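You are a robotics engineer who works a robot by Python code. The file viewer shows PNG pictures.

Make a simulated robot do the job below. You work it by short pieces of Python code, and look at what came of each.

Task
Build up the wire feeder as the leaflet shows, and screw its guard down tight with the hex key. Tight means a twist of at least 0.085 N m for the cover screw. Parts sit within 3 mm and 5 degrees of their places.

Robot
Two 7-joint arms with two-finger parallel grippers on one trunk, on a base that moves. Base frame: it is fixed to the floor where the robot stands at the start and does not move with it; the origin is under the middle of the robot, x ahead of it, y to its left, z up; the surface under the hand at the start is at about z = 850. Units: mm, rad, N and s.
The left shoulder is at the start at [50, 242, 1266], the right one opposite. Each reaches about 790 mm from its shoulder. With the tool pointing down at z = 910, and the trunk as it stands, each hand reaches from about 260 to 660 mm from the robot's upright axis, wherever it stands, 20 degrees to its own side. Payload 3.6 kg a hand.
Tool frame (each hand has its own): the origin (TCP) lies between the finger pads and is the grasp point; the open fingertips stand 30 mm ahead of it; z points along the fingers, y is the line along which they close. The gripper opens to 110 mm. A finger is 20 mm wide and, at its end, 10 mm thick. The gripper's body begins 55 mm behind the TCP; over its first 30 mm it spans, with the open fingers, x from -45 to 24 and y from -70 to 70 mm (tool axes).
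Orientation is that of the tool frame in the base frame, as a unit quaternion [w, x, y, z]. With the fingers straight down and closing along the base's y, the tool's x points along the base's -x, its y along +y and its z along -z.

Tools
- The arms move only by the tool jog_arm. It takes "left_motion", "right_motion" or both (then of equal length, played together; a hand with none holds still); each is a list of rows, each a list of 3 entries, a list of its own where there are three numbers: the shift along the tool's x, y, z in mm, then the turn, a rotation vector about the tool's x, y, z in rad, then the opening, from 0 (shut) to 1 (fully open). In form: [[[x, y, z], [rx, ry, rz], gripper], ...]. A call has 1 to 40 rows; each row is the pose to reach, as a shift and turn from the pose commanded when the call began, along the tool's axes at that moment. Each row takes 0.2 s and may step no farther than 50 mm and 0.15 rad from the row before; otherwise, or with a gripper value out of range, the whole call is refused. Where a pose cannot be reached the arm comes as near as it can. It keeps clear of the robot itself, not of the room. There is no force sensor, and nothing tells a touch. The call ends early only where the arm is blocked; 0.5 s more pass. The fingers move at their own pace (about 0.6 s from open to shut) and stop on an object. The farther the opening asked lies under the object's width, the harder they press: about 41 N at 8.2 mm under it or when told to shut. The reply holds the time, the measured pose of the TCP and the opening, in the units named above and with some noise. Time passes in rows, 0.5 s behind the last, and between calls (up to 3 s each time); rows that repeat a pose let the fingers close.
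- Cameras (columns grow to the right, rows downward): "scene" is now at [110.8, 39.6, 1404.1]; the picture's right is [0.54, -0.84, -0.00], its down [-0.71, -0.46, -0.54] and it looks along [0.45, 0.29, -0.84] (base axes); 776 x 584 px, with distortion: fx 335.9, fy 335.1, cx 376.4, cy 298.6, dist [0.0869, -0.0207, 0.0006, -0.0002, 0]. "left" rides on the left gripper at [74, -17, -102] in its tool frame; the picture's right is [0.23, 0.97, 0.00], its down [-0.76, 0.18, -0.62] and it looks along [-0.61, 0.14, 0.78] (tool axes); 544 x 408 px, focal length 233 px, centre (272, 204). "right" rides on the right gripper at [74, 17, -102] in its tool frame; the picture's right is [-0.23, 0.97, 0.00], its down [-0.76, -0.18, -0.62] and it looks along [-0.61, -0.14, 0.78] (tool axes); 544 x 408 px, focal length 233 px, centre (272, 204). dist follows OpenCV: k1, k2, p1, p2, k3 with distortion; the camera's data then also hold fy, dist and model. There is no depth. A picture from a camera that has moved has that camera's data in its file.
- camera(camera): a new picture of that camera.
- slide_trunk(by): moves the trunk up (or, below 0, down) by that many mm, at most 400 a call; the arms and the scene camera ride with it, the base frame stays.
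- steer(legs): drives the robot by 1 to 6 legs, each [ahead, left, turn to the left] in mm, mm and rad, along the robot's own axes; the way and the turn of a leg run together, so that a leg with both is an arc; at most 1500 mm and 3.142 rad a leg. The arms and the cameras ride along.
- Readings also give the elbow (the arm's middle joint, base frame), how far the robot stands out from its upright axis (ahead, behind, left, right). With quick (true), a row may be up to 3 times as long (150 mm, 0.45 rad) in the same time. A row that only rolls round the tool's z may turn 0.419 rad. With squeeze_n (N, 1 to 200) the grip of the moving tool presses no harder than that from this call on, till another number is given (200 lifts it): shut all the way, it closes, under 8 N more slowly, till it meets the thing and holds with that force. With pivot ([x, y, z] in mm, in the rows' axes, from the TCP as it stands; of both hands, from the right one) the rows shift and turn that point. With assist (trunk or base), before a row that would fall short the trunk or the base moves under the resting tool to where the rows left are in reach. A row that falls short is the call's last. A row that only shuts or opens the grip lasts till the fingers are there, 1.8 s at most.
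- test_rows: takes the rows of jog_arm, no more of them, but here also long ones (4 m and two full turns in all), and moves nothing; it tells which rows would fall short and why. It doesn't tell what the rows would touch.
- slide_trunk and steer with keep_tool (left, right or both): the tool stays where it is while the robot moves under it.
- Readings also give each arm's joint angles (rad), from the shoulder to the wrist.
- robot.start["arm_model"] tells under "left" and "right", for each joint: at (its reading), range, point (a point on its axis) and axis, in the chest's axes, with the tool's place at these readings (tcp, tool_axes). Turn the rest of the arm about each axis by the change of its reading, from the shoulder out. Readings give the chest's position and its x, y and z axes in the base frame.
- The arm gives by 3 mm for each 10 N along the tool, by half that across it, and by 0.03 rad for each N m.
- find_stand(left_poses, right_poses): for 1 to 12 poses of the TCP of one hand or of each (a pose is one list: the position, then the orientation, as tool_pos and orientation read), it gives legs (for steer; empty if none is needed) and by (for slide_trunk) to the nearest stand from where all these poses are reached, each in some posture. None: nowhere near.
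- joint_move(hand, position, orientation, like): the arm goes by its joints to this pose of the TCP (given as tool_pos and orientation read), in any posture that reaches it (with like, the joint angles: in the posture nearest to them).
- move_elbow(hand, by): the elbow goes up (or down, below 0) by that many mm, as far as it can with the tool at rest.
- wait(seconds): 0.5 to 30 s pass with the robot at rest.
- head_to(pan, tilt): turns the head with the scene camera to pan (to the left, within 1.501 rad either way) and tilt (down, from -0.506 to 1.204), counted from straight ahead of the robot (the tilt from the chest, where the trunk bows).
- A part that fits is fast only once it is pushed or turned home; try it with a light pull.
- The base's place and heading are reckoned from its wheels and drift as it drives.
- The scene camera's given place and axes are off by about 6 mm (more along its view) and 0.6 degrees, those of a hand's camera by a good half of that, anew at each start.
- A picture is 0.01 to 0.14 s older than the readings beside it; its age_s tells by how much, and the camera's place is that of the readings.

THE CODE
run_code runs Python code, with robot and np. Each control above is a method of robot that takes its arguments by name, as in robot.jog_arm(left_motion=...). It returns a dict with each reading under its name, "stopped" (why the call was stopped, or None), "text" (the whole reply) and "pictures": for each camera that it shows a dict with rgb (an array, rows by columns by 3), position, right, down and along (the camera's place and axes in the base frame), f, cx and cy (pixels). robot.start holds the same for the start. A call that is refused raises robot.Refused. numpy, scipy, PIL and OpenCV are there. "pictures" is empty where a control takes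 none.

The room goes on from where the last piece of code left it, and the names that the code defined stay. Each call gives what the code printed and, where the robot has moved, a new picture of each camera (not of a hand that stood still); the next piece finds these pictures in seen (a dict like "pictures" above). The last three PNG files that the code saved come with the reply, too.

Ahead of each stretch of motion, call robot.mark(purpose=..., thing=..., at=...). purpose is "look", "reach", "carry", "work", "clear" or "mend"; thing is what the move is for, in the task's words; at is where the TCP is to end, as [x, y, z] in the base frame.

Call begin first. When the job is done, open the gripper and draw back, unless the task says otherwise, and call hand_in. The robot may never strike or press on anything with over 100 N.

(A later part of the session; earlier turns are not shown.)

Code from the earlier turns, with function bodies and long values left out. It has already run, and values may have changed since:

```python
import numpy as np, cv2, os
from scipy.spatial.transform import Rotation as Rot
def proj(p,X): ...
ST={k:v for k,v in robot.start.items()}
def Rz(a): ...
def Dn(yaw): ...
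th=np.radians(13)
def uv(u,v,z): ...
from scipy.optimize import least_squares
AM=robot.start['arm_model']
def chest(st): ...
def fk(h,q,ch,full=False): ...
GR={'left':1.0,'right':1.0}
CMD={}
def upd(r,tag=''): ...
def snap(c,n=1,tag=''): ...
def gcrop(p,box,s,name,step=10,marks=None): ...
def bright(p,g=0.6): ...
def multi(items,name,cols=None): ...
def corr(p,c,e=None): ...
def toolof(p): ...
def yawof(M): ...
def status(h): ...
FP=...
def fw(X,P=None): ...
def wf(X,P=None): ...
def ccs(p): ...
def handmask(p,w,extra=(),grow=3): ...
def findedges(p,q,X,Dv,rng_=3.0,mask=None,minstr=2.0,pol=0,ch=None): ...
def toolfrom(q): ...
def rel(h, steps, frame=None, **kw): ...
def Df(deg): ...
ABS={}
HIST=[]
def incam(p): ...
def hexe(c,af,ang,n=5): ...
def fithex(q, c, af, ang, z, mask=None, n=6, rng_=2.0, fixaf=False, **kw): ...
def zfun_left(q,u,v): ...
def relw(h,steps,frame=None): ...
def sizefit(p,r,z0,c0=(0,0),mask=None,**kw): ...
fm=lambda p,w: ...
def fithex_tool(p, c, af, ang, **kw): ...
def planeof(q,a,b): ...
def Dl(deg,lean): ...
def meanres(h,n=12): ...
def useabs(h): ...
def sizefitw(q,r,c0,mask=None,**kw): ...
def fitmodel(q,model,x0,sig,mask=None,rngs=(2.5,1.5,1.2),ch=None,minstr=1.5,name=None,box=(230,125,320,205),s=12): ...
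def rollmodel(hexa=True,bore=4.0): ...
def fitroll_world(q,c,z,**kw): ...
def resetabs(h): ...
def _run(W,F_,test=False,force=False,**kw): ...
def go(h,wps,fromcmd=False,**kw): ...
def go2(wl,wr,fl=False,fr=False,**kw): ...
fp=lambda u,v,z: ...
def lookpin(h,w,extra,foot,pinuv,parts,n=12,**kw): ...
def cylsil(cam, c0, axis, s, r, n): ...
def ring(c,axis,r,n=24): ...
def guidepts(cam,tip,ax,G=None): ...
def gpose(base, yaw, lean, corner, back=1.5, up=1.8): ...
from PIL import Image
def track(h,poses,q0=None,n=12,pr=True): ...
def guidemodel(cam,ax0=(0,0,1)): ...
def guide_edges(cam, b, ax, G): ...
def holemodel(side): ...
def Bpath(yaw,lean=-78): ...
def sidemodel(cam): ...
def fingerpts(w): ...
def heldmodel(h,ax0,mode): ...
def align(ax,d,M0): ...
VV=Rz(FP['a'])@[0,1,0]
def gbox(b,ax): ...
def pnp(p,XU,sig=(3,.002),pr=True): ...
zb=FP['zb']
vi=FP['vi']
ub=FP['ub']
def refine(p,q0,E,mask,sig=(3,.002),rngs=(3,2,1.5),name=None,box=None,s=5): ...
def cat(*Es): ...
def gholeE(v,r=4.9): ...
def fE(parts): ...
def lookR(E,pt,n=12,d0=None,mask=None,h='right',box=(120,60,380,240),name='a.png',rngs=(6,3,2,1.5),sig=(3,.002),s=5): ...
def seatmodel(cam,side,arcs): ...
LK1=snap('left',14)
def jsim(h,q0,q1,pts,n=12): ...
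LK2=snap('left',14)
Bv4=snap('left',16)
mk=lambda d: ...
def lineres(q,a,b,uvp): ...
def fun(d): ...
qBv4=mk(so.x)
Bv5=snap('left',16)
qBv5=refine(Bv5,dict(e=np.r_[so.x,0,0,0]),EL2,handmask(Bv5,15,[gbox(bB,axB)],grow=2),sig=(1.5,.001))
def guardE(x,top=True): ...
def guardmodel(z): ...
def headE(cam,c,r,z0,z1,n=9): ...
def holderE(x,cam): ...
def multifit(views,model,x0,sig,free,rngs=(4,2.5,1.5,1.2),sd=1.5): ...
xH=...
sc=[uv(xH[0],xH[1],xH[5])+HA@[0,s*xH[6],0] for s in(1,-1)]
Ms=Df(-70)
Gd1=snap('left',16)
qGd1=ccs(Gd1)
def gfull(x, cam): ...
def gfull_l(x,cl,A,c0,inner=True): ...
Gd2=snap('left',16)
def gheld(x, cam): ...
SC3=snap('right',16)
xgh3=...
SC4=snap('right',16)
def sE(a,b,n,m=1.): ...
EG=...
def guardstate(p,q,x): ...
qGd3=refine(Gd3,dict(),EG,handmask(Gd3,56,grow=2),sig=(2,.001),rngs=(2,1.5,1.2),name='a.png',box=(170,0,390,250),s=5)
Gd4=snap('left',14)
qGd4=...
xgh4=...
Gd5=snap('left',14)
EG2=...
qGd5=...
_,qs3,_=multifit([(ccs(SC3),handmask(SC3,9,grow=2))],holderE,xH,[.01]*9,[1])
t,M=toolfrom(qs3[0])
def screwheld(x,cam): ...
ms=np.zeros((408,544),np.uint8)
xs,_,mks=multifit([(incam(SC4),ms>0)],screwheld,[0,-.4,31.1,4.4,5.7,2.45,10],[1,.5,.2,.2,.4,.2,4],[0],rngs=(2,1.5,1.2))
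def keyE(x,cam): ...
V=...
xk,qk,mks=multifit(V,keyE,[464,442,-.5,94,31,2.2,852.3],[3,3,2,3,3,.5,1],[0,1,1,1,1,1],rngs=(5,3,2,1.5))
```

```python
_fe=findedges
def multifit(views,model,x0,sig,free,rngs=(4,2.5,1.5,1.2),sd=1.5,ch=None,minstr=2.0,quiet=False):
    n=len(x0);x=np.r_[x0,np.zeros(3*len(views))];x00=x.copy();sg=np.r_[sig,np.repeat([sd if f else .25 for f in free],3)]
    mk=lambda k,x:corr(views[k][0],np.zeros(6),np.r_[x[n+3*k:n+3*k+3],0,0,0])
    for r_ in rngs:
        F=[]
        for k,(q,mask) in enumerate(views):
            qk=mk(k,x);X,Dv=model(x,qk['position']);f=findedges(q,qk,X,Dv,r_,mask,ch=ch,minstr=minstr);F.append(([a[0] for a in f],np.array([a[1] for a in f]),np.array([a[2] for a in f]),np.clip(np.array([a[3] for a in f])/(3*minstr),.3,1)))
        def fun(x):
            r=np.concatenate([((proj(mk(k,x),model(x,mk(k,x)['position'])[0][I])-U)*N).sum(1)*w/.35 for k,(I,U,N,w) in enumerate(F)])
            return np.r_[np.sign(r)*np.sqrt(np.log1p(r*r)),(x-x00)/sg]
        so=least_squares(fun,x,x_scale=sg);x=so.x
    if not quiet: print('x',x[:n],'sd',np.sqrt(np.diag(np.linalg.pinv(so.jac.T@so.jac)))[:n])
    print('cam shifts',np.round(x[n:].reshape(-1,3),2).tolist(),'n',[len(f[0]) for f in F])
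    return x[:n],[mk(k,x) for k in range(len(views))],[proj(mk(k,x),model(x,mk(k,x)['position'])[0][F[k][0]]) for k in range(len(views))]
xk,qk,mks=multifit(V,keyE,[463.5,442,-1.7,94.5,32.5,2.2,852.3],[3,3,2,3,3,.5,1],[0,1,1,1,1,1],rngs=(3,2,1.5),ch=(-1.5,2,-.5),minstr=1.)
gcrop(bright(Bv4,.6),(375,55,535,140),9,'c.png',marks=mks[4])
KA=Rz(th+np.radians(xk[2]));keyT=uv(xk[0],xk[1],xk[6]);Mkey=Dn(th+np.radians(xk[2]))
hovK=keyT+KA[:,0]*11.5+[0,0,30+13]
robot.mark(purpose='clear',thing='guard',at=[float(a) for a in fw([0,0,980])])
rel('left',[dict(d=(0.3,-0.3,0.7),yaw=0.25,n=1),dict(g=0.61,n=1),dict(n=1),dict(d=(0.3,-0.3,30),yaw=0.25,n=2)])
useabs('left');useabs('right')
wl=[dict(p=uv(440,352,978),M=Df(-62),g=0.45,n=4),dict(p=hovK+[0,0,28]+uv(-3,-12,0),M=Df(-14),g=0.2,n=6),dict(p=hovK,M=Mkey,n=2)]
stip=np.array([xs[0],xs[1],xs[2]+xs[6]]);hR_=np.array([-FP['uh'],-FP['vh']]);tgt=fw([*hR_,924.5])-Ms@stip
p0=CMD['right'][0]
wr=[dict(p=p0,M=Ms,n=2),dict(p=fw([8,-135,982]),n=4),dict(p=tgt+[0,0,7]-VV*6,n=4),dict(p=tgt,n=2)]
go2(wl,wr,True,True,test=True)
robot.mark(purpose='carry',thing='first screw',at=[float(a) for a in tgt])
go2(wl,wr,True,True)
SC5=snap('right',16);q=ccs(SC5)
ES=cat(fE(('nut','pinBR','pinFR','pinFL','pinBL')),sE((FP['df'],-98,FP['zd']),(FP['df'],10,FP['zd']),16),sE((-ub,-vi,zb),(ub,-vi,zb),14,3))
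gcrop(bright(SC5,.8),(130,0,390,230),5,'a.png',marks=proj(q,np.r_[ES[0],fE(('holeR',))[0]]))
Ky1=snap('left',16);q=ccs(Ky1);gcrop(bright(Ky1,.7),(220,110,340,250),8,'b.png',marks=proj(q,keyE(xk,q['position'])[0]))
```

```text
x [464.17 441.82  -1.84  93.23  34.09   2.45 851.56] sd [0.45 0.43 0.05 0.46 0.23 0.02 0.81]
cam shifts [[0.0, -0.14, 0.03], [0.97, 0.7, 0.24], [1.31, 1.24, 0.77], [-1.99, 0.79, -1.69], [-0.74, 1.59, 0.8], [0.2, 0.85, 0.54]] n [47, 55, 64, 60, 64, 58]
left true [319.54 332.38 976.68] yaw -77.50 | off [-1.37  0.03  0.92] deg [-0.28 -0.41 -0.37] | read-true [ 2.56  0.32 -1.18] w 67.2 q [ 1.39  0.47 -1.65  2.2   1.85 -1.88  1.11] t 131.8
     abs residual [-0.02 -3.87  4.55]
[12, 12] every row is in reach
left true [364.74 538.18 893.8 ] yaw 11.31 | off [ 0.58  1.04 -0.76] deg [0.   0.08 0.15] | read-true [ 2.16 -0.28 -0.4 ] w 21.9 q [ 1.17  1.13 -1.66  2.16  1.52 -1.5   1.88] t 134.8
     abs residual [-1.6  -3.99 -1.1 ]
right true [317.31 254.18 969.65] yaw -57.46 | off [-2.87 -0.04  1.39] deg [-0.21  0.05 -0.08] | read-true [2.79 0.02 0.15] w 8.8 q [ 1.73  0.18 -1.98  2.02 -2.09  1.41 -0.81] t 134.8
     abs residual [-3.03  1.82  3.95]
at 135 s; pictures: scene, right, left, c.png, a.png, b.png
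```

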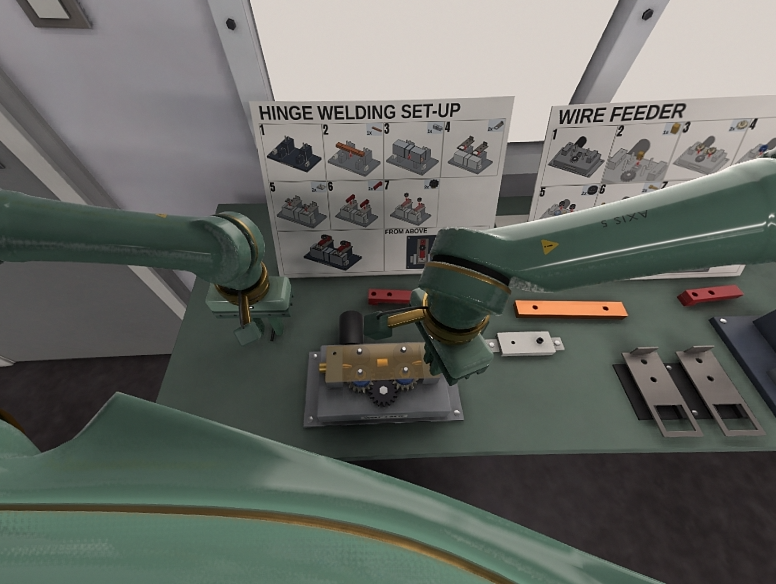

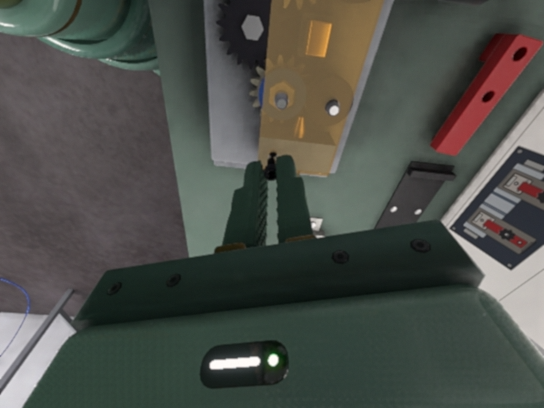

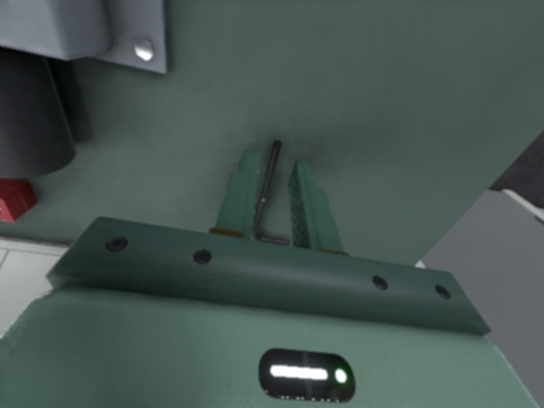

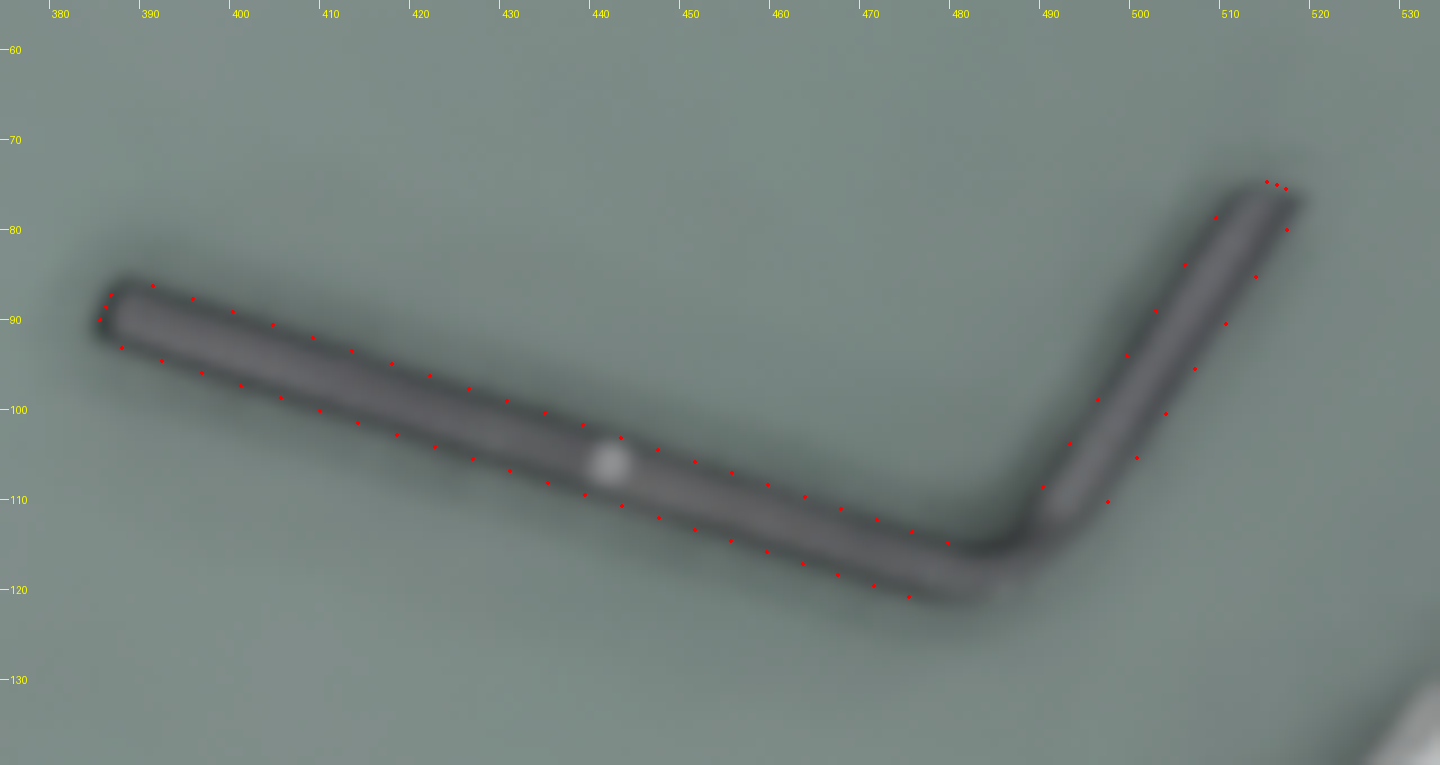

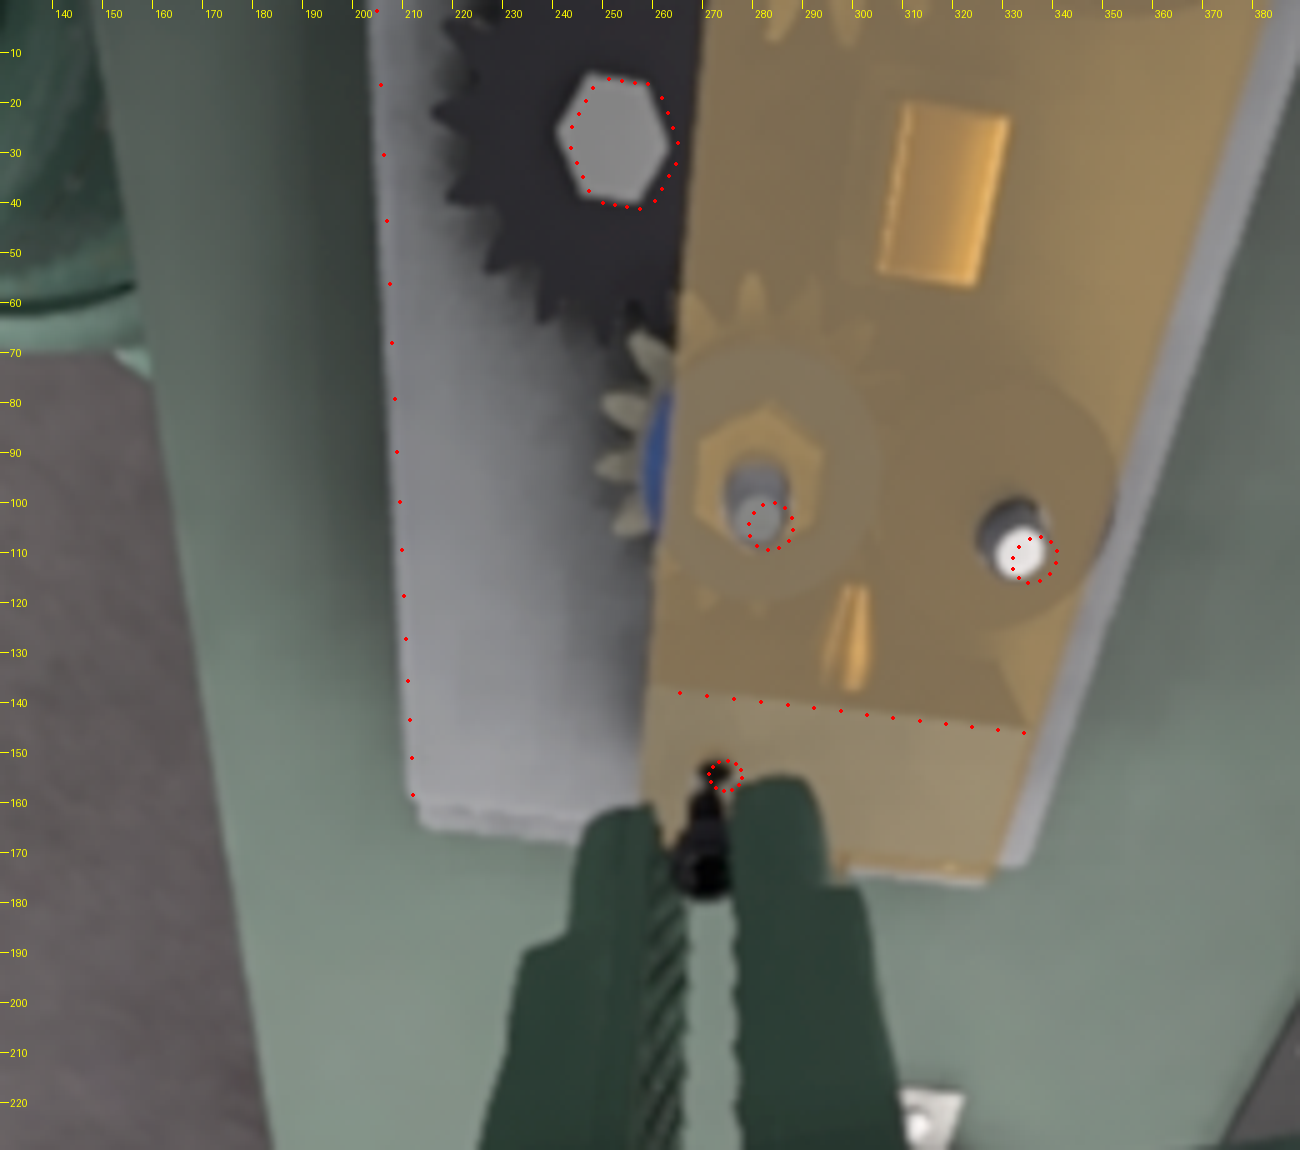

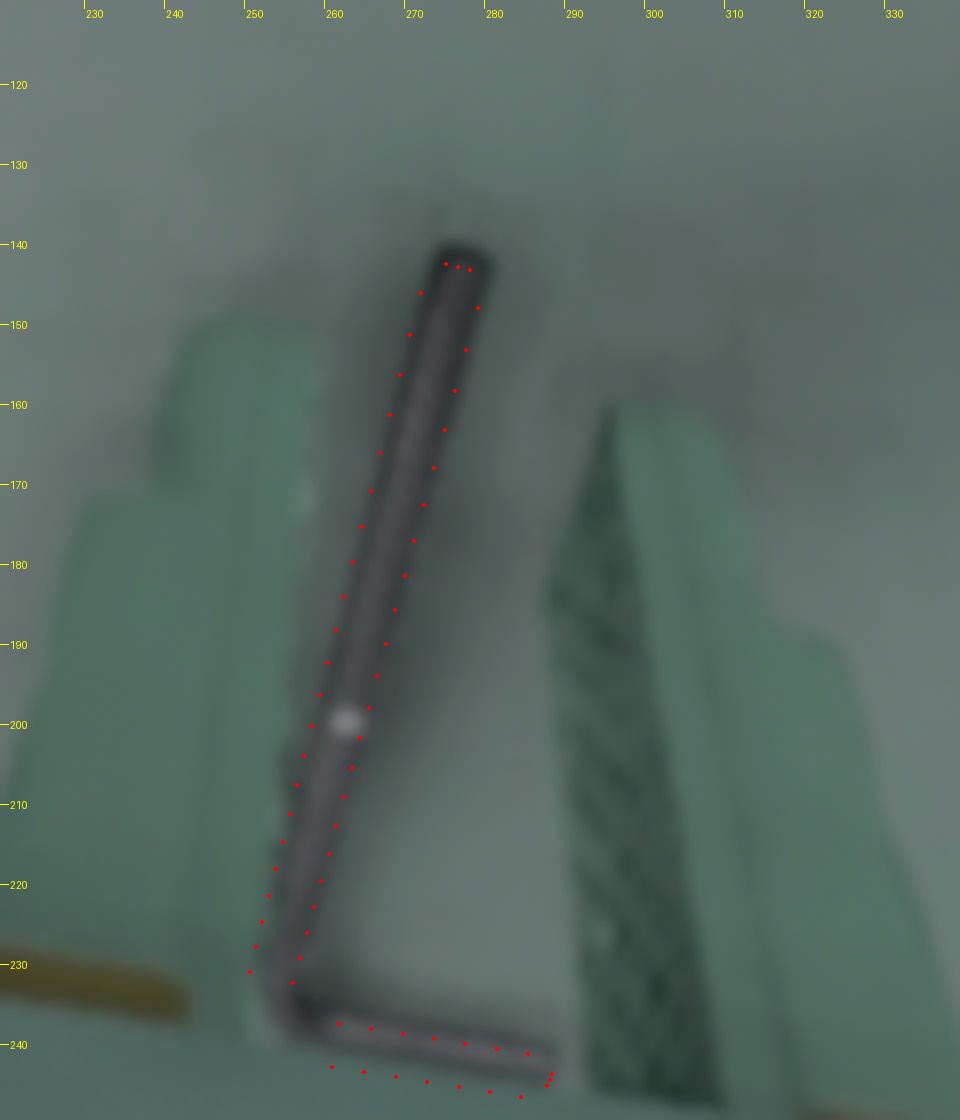

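```python
ES=cat(fE(('nut','pinBR','pinFR')),sE((FP['df'],-98,FP['zd']),(FP['df'],10,FP['zd']),16),sE((-ub,-vi,zb),(ub,-vi,zb),14,3))
qSC5=refine(SC5,dict(e=np.r_[1.5,0,0,0,0,0]),ES,handmask(SC5,9,grow=2),sig=(2,.001),rngs=(3,2,1.5,1.2))
t,M=toolfrom(qSC5);print('tip',wf(t+M@stip),'lean',np.degrees(Rz(-FP['a'])@M[:,2])[:2])
gcrop(bright(SC5,.8),(250,135,300,190),18,'a.png',marks=proj(qSC5,np.r_[fE(('holeR',))[0],ring(fw([*hR_,920]),[0,0,1],3.3)[0]]))
xk1,qk1,mks=multifit([(ccs(Ky1),handmask(Ky1,22,grow=1))],keyE,xk,[3,3,1,.3,.3,.1,1],[0],rngs=(3,2,1.5),ch=(-1.5,2,-.5),minstr=1.)
gcrop(bright(Ky1,.7),(220,110,340,250),8,'b.png',marks=mks[0])
```

```text
refine n 77 med 0.16 [1.56 0.12 1.42] [0.   0.01 0.02]
tip [-18.42 -72.75 927.3 ] lean [-0.11 -0.19]
x [463.26 441.94  -1.12  93.11  34.09   2.46 850.67] sd [0.42 0.29 0.17 0.28 0.3  0.06 0.58]
cam shifts [[0.01, 0.0, 0.06]] n [47]
at 135 s; pictures: a.png, b.png
```

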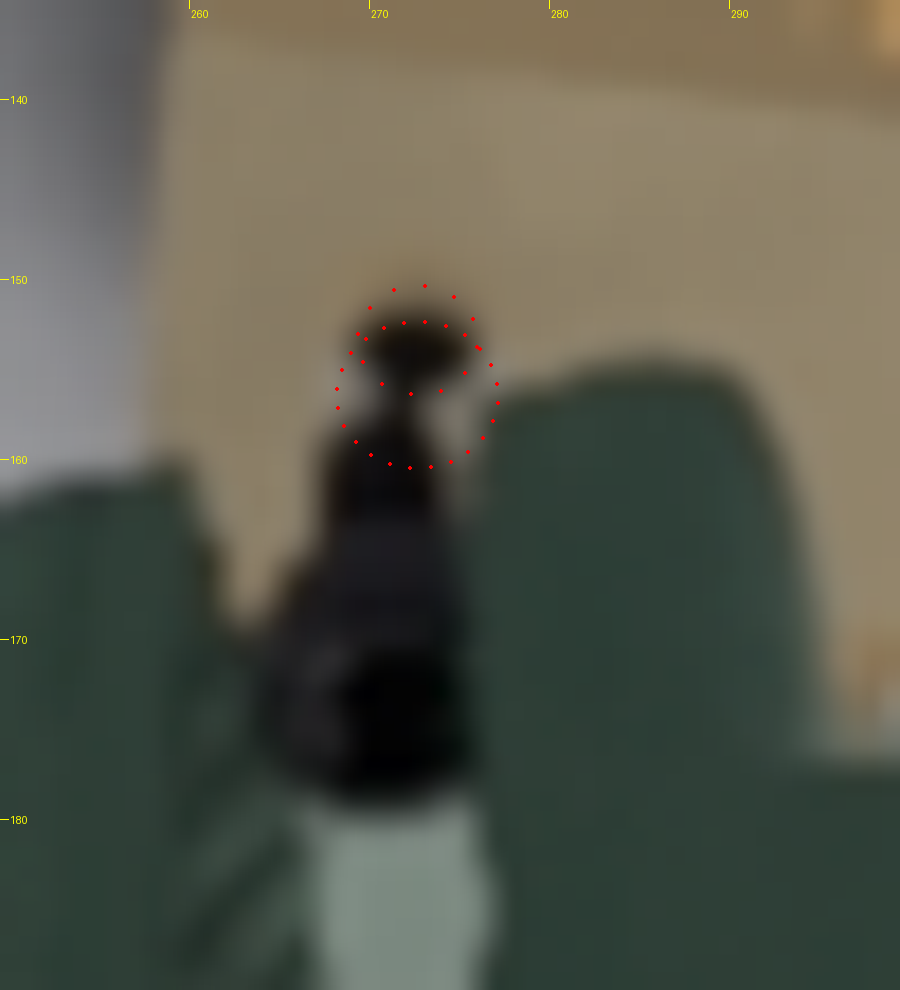

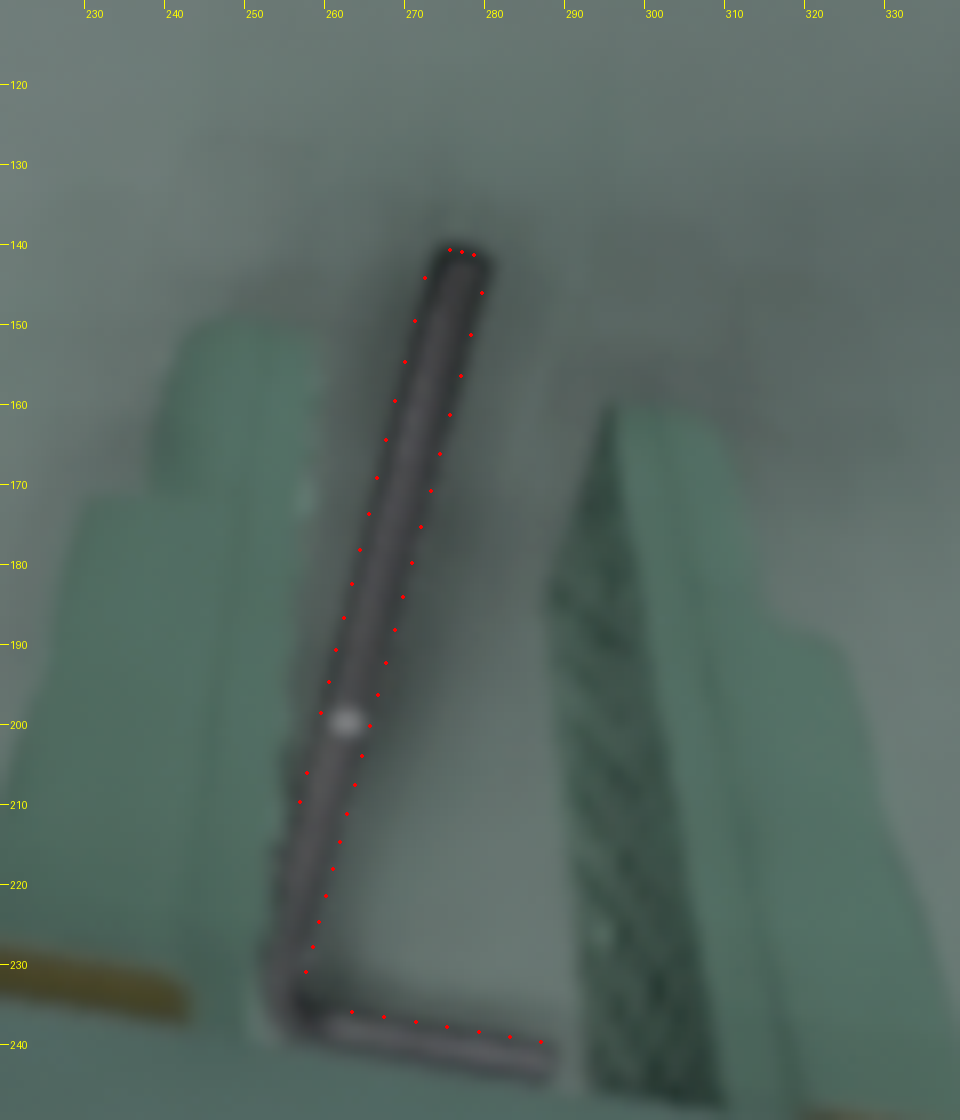

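```python
KA=Rz(th+np.radians(-1.6));keyT=uv(463.6,441.7,851.8);Mkey=Dn(th+np.radians(-1.6))
CMD['left']=toolof(Ky1);pK=keyT+KA[:,0]*11.5;pK[2]=849.6+30
wl=[dict(p=pK+[0,0,3],M=Mkey,g=0.15,n=2),dict(p=pK,n=1)]
wr=relw('right',[dict(d=(1.35,-0.23,-3),n=1),dict(d=(1.35,-0.23,-6),n=2)])
robot.mark(purpose='carry',thing='first screw',at=[float(a) for a in fw([*hR_,958])])
go2(wl,wr,True,True)
def looks(E,pt,e0,w=9,box=(250,135,300,190),s=18,hole=None,name='a.png',n=14,extra=()):
    p=snap('right',n);q=refine(p,dict(e=e0),E,handmask(p,w,extra,grow=2),sig=(2,.001),rngs=(3,2,1.5,1.2));t,M=toolfrom(q);print('tip',wf(t+M@pt),'yaw %.2f'%(yawof(M)-np.degrees(FP['a'])),'lean',np.degrees(Rz(-FP['a'])@M[:,2])[:2])
    gcrop(bright(p,.7),box,s,name,marks=None if hole is None else proj(q,ring(fw([*hole,920]),[0,0,1],3.3)[0]));return p,q
SC6,qSC6=looks(ES,stip,qSC5['e'],hole=hR_)
Ky2=snap('left',16)
xk2,qk2,mks=multifit([(ccs(Ky2),handmask(Ky2,16.5,grow=1))],keyE,[463.6,441.7,-1.6,93.2,34.1,2.4,851.8],[3,3,.5,.3,.3,.1,1],[0],rngs=(3,2,1.5),ch=(-1.5,2,-.5),minstr=1.)
gcrop(bright(Ky2,.7),(220,120,340,250),8,'b.png',marks=mks[0]);t,M=toolof(Ky2);print('key tip in tool',M.T@(uv(xk2[0],xk2[1],xk2[6])-t))
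```

```text
left true [365.08 536.9  882.  ] yaw 11.28 | off [ 1.45 -0.04  2.4 ] deg [ 0.09 -0.21 -0.12] | read-true [-0.58 -0.8  -1.3 ] w 17.1 q [ 1.14  1.11 -1.67  2.15  1.48 -1.48  1.88] t 135.7
     abs residual [-0.15 -4.17  1.31]
right true [321.09 254.38 964.21] yaw -57.34 | off [-0.46  0.09  1.95] deg [-0.36  0.09  0.04] | read-true [ 0.81  0.42 -1.01] w 8.8 q [ 1.71  0.18 -1.99  2.01 -2.09  1.4  -0.81] t 135.7
     abs residual [-0.62  1.97  4.51]
refine n 75 med 0.18 [-0.52  0.56 -0.11] [ 0.01  0.01 -0.  ]
tip [-16.69 -72.58 920.32] yaw -69.96 lean [-0.18 -0.32]
x [464.63 441.94  -1.73  93.2   34.1    2.39 851.84] sd [0.56 0.3  0.23 0.3  0.3  0.06 0.98]
cam shifts [[-0.01, -0.0, -0.0]] n [27]
key tip in tool [12.01  0.54 30.12]
at 136 s; pictures: scene, right, left, a.png, b.png
```

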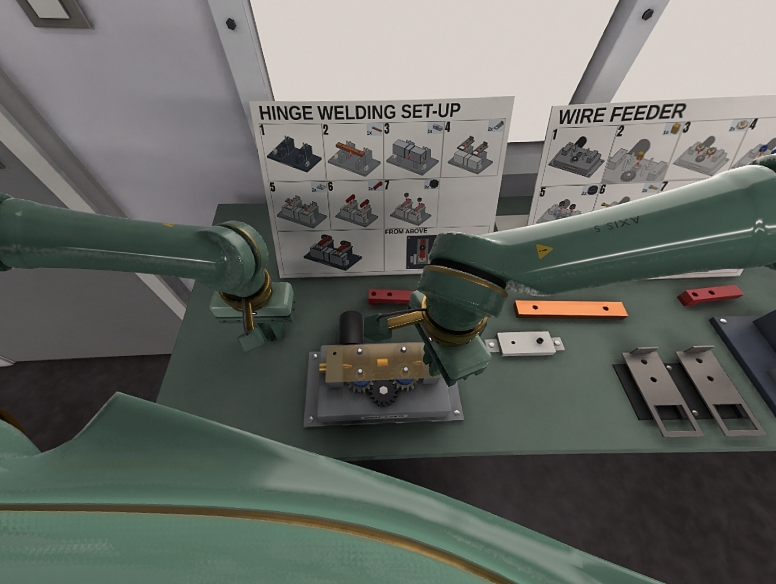

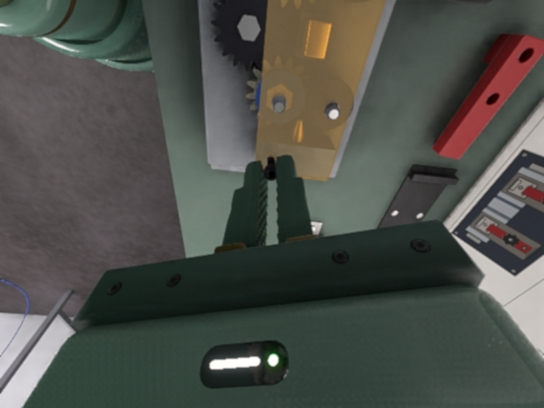

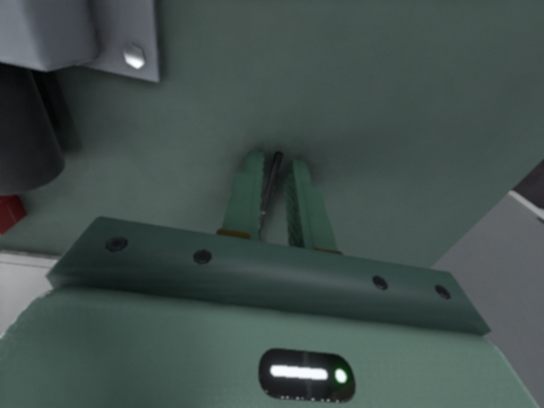

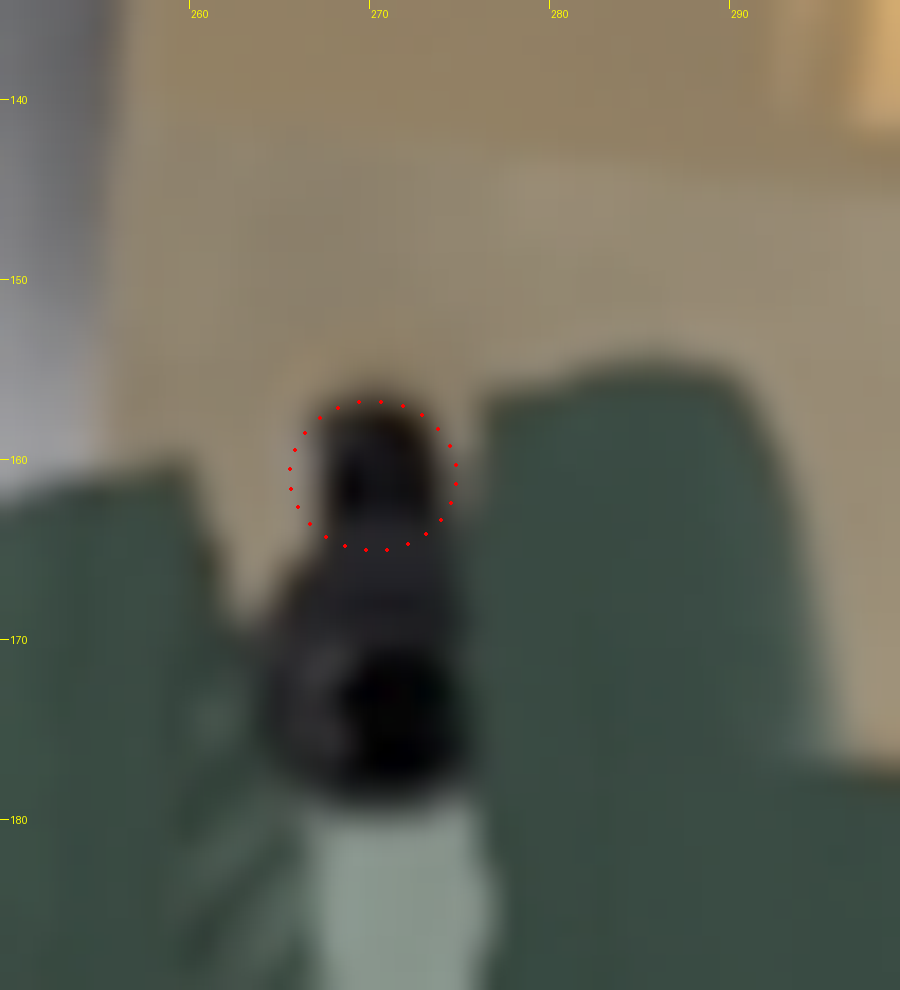

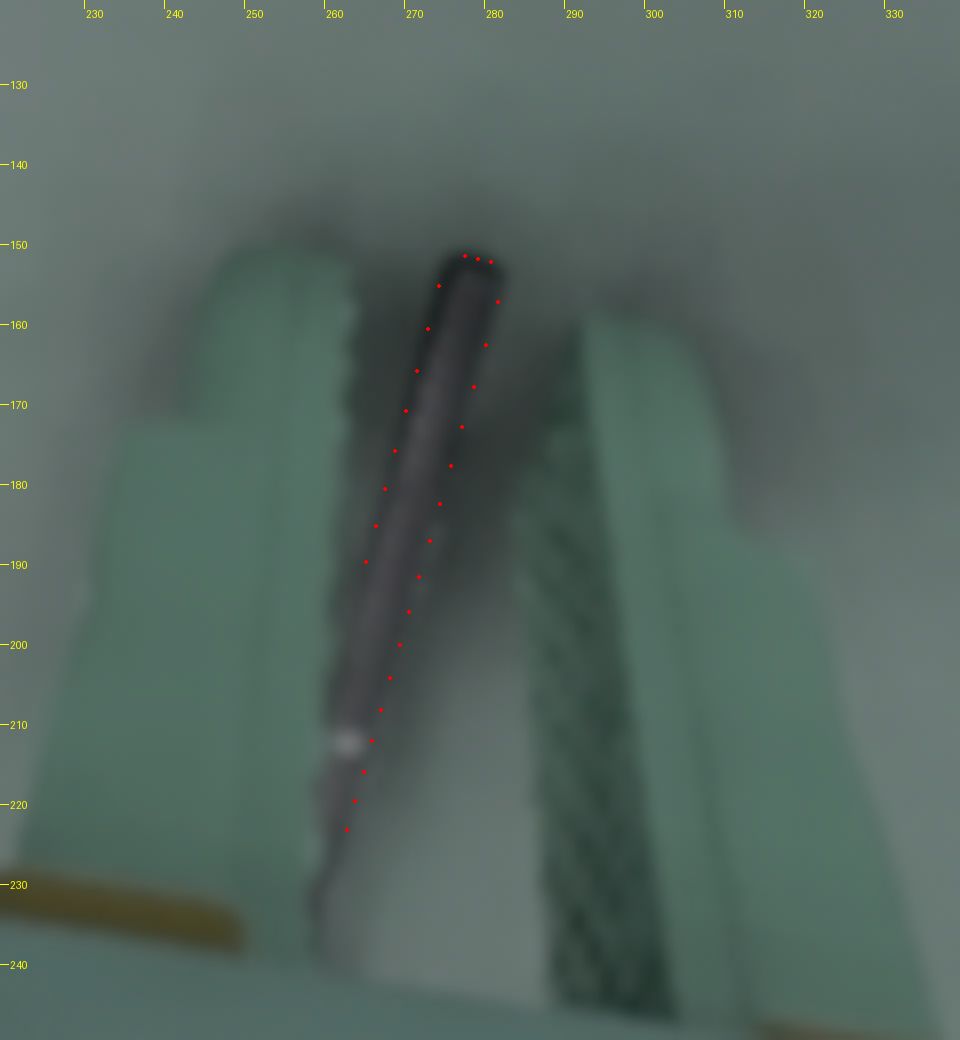

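```python
wl=relw('left',[dict(d=(0,0.4,-1.0),n=1),dict(d=(0,0.4,-1.0),g=0,n=1),dict(d=(0,0.4,-1.0),n=3)])
wr=relw('right',[dict(d=(-0.35,-0.4,-1.5),n=1),dict(d=(-0.35,-0.4,-7.2),n=3),dict(d=(-0.35,-0.4,-7.2),n=1)])
go2(wl,wr,True,True)
SC7,qSC7=looks(ES,stip,qSC6['e'],hole=hR_)
Ky3=snap('left',16);gcrop(bright(Ky3,.7),(220,120,340,250),8,'b.png')
```

```text
left true [364.08 537.98 880.2 ] yaw 11.28 | off [0.53 0.65 1.6 ] deg [ 0.02 -0.15 -0.12] | read-true [ 1.62 -1.18  0.2 ] w 4.4 q [ 1.13  1.11 -1.67  2.14  1.47 -1.47  1.87] t 136.9
     abs residual [-1.07 -3.48  0.5 ]
right true [320.05 253.5  954.67] yaw -57.44 | off [-1.25 -0.33 -0.38] deg [-0.43 -0.07 -0.06] | read-true [ 0.35  1.3  -1.07] w 8.7 q [ 1.7   0.17 -2.    2.   -2.11  1.39 -0.81] t 136.9
     abs residual [-1.42  1.57  2.17]
refine n 77 med 0.25 [0.   0.46 1.19] [0.01 0.03 0.01]
tip [-17.33 -73.49 912.09] yaw -70.05 lean [-0.05 -0.42]
at 137 s; pictures: scene, right, left, a.png, b.png
```

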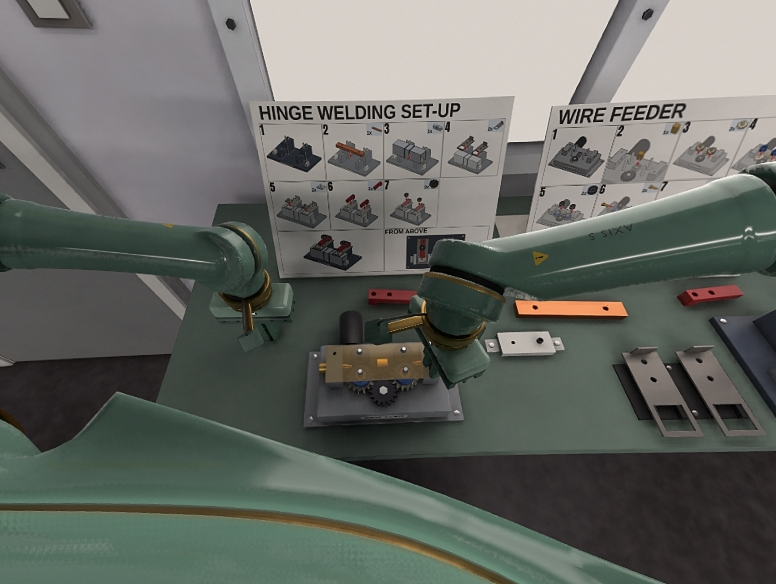

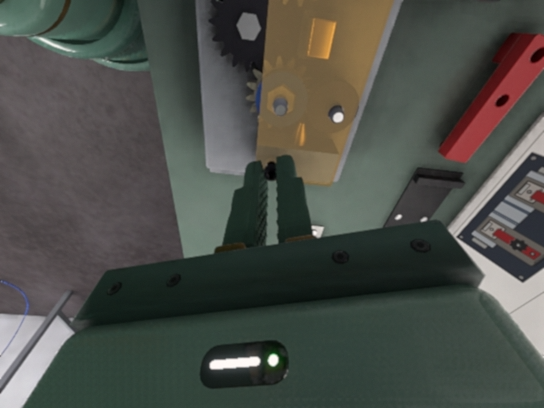

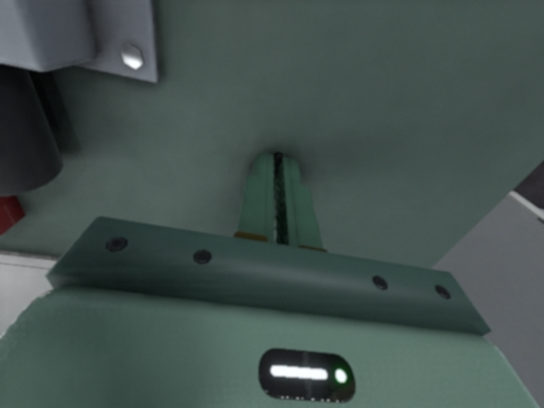

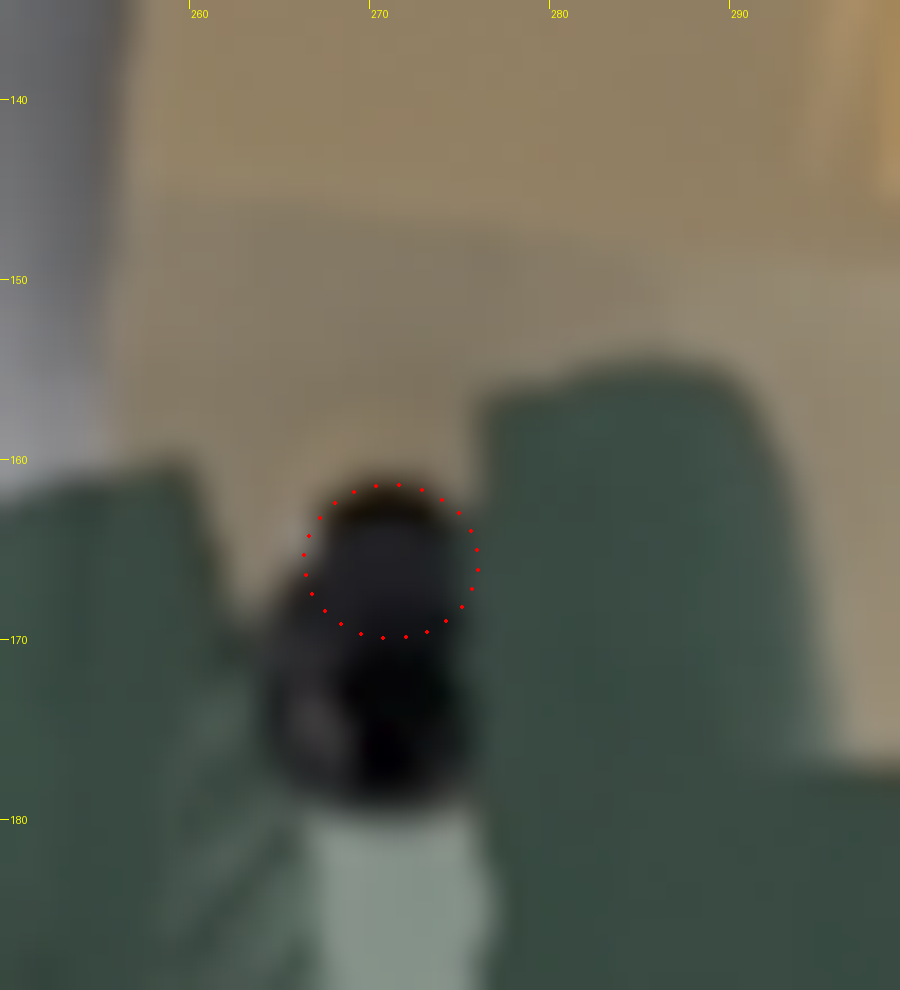

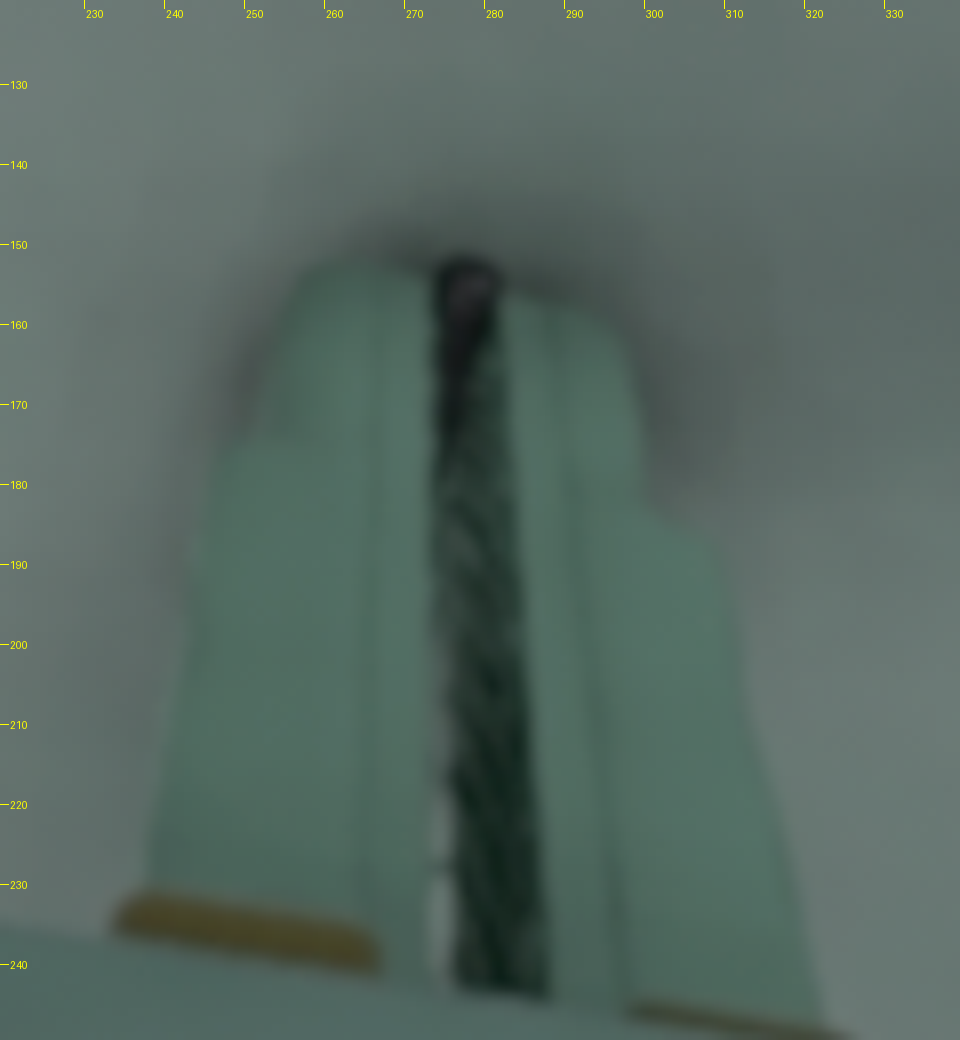

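```python
useabs('left');p0=CMD['left'][0];waitL=uv(485,470,975)
wl=[dict(p=p0+[0,0,15],n=1),dict(p=p0+[0,0,45]+uv(3,8,0),M=Df(-16),n=2),dict(p=waitL,M=Df(-62),n=6)]
wr=relw('right',[dict(d=(0.2,0.4,-4.2),n=4)])
go2(wl,wr,True,True)
SC8,qSC8=looks(ES,stip,qSC7['e'],hole=hR_)
print(ST["right joints allow a turn about the tool's z of"])
S11=snap('scene',10);gcrop(bright(S11,.7),(220,250,340,350),10,'b.png')
```

```text
left true [366.02 565.31 975.49] yaw -49.45 | off [-0.82 -1.74  0.49] deg [ 0.14 -0.19 -0.07] | read-true [ 1.48  0.89 -0.59] w 4.4 q [ 1.3   1.29 -1.55  2.29  1.78 -1.68  0.8 ] t 139.9
     abs residual [-1.89 -4.85  1.28]
right true [320.81 254.27 954.42] yaw -57.40 | off [-0.59  0.01  3.56] deg [-0.74  0.04 -0.02] | read-true [ 0.09  0.13 -0.42] w 8.7 q [ 1.7   0.17 -2.    1.99 -2.11  1.39 -0.81] t 139.9
     abs residual [-0.77  1.92  6.12]
refine n 76 med 0.26 [-0.48 -0.34  0.64] [ 0.01  0.02 -0.02]
tip [-17.22 -73.82 911.29] yaw -70.04 lean [-0.22 -0.7 ]
[4.363, -2.269]
at 140 s; pictures: scene, left, a.png, b.png
```

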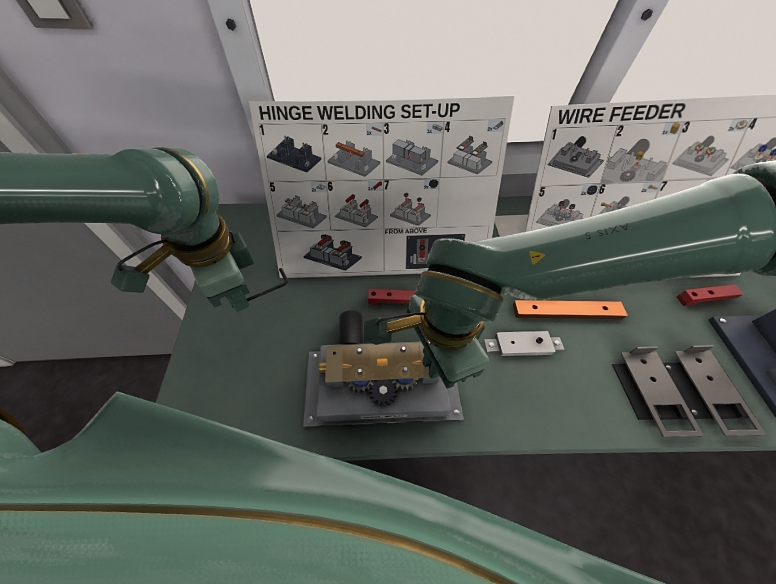

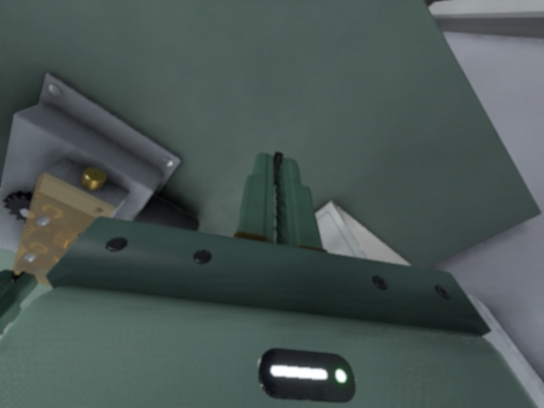

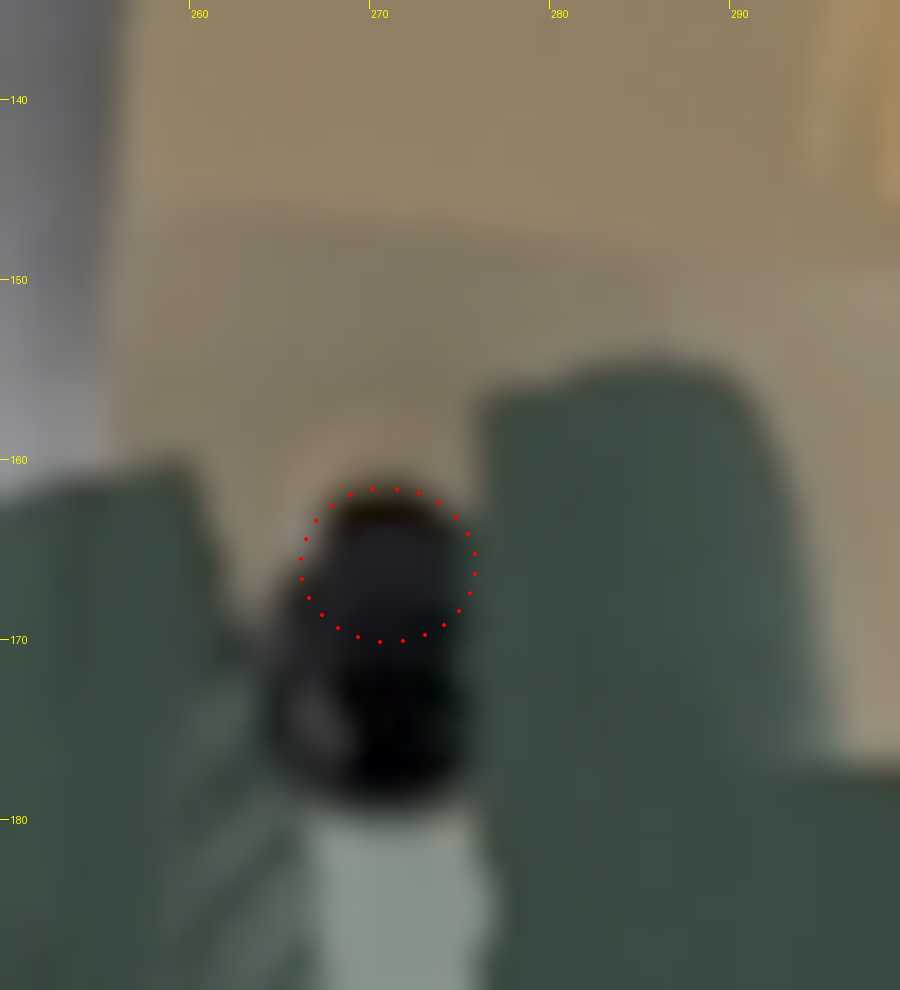

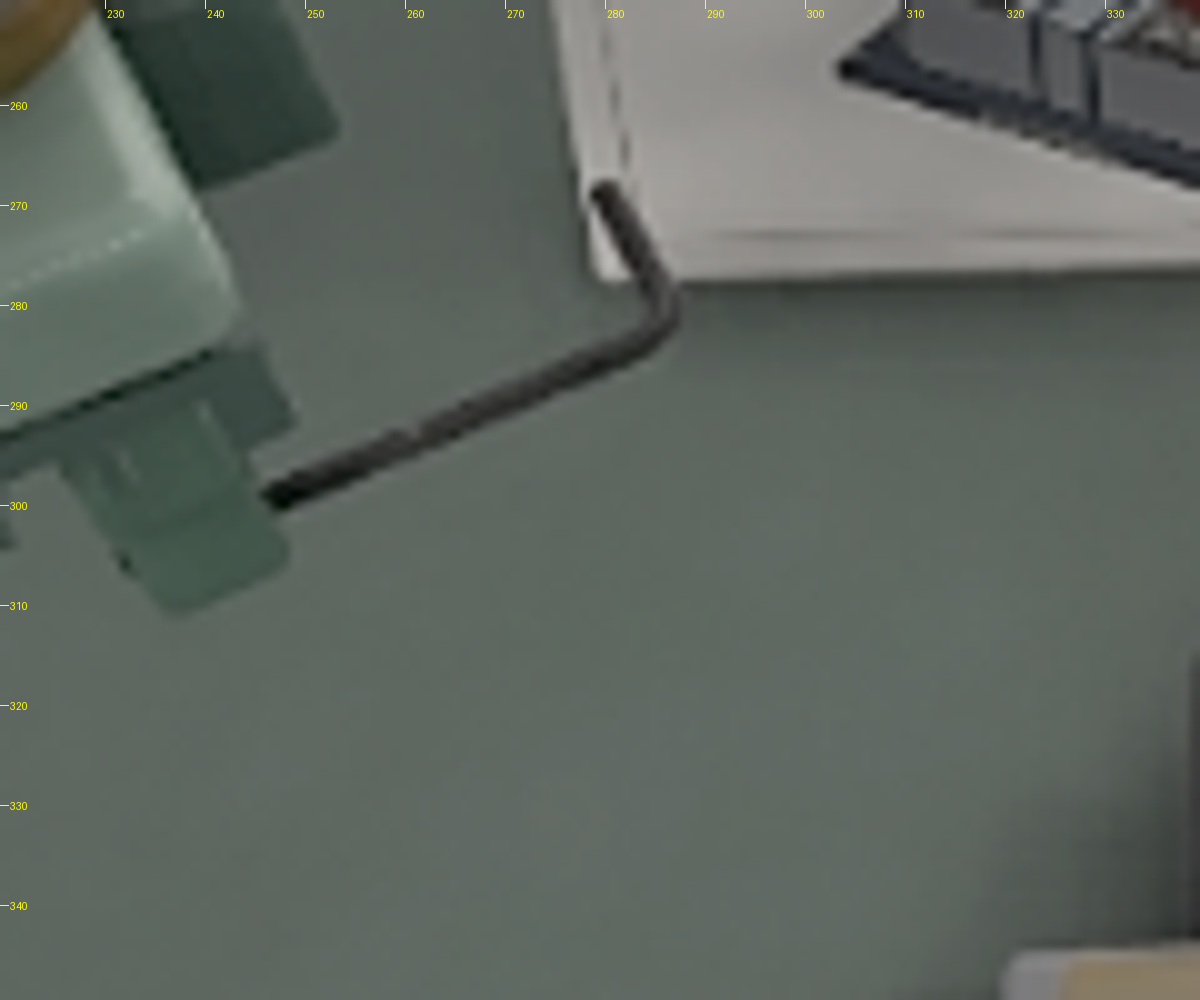

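```python
HIST[-1]['contact']=True
print(AM['right']['axis'][6] if 'axis' in AM['right'] else AM['right'].keys())
qq_=np.array(ST['right_joint angles']);M0_=fk('right',qq_,chest(ST))[1];qq_[6]+=.1;print('roll for +0.1 of q7',Rot.from_matrix(M0_.T@fk('right',qq_,chest(ST))[1]).as_rotvec())
def rawrows(h,rows,test=True,contact=True,**kw):
    a={h+'_motion':rows}
    if test:
        r=robot.test_rows(**a)
        if 'every row is in reach' not in r['text']: print(r['text']);raise RuntimeError('not in reach')
    r=robot.jog_arm(**a,**kw);upd(r)
    for ln in r['text'].split('\n'):
        if any(k in ln for k in('out of reach','block','short','stopp','backed','allow')): print('!!',ln)
    p0,M0=CMD[h];CMD[h]=(p0+M0@rows[-1][0],M0@Rot.from_rotvec(rows[-1][1]).as_matrix());GR[h]=rows[-1][2]
    a_,A=ABS[h];ABS[h]=(a_+A@rows[-1][0],A@Rot.from_rotvec(rows[-1][1]).as_matrix());status(h);return r
def rollrows(ang,z0=0,z1=0,g=0,step=0.41,xy=(0,0)):
    n=int(np.ceil(abs(ang)/step));return [[[float(xy[0]),float(xy[1]),float(z0+(z1-z0)*i/n)],[0.,0.,float(ang*i/n)],g] for i in range(1,n+1)]
rows=rollrows(3.6,-1.5,-1.0)
print(robot.test_rows(right_motion=rows)['text'])
```

```text
[0.0845, 0.0002, -0.9964]
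roll for +0.1 of q7 [-0.  -0.   0.1]
every row is in reach
at 140 s; pictures: scene
```

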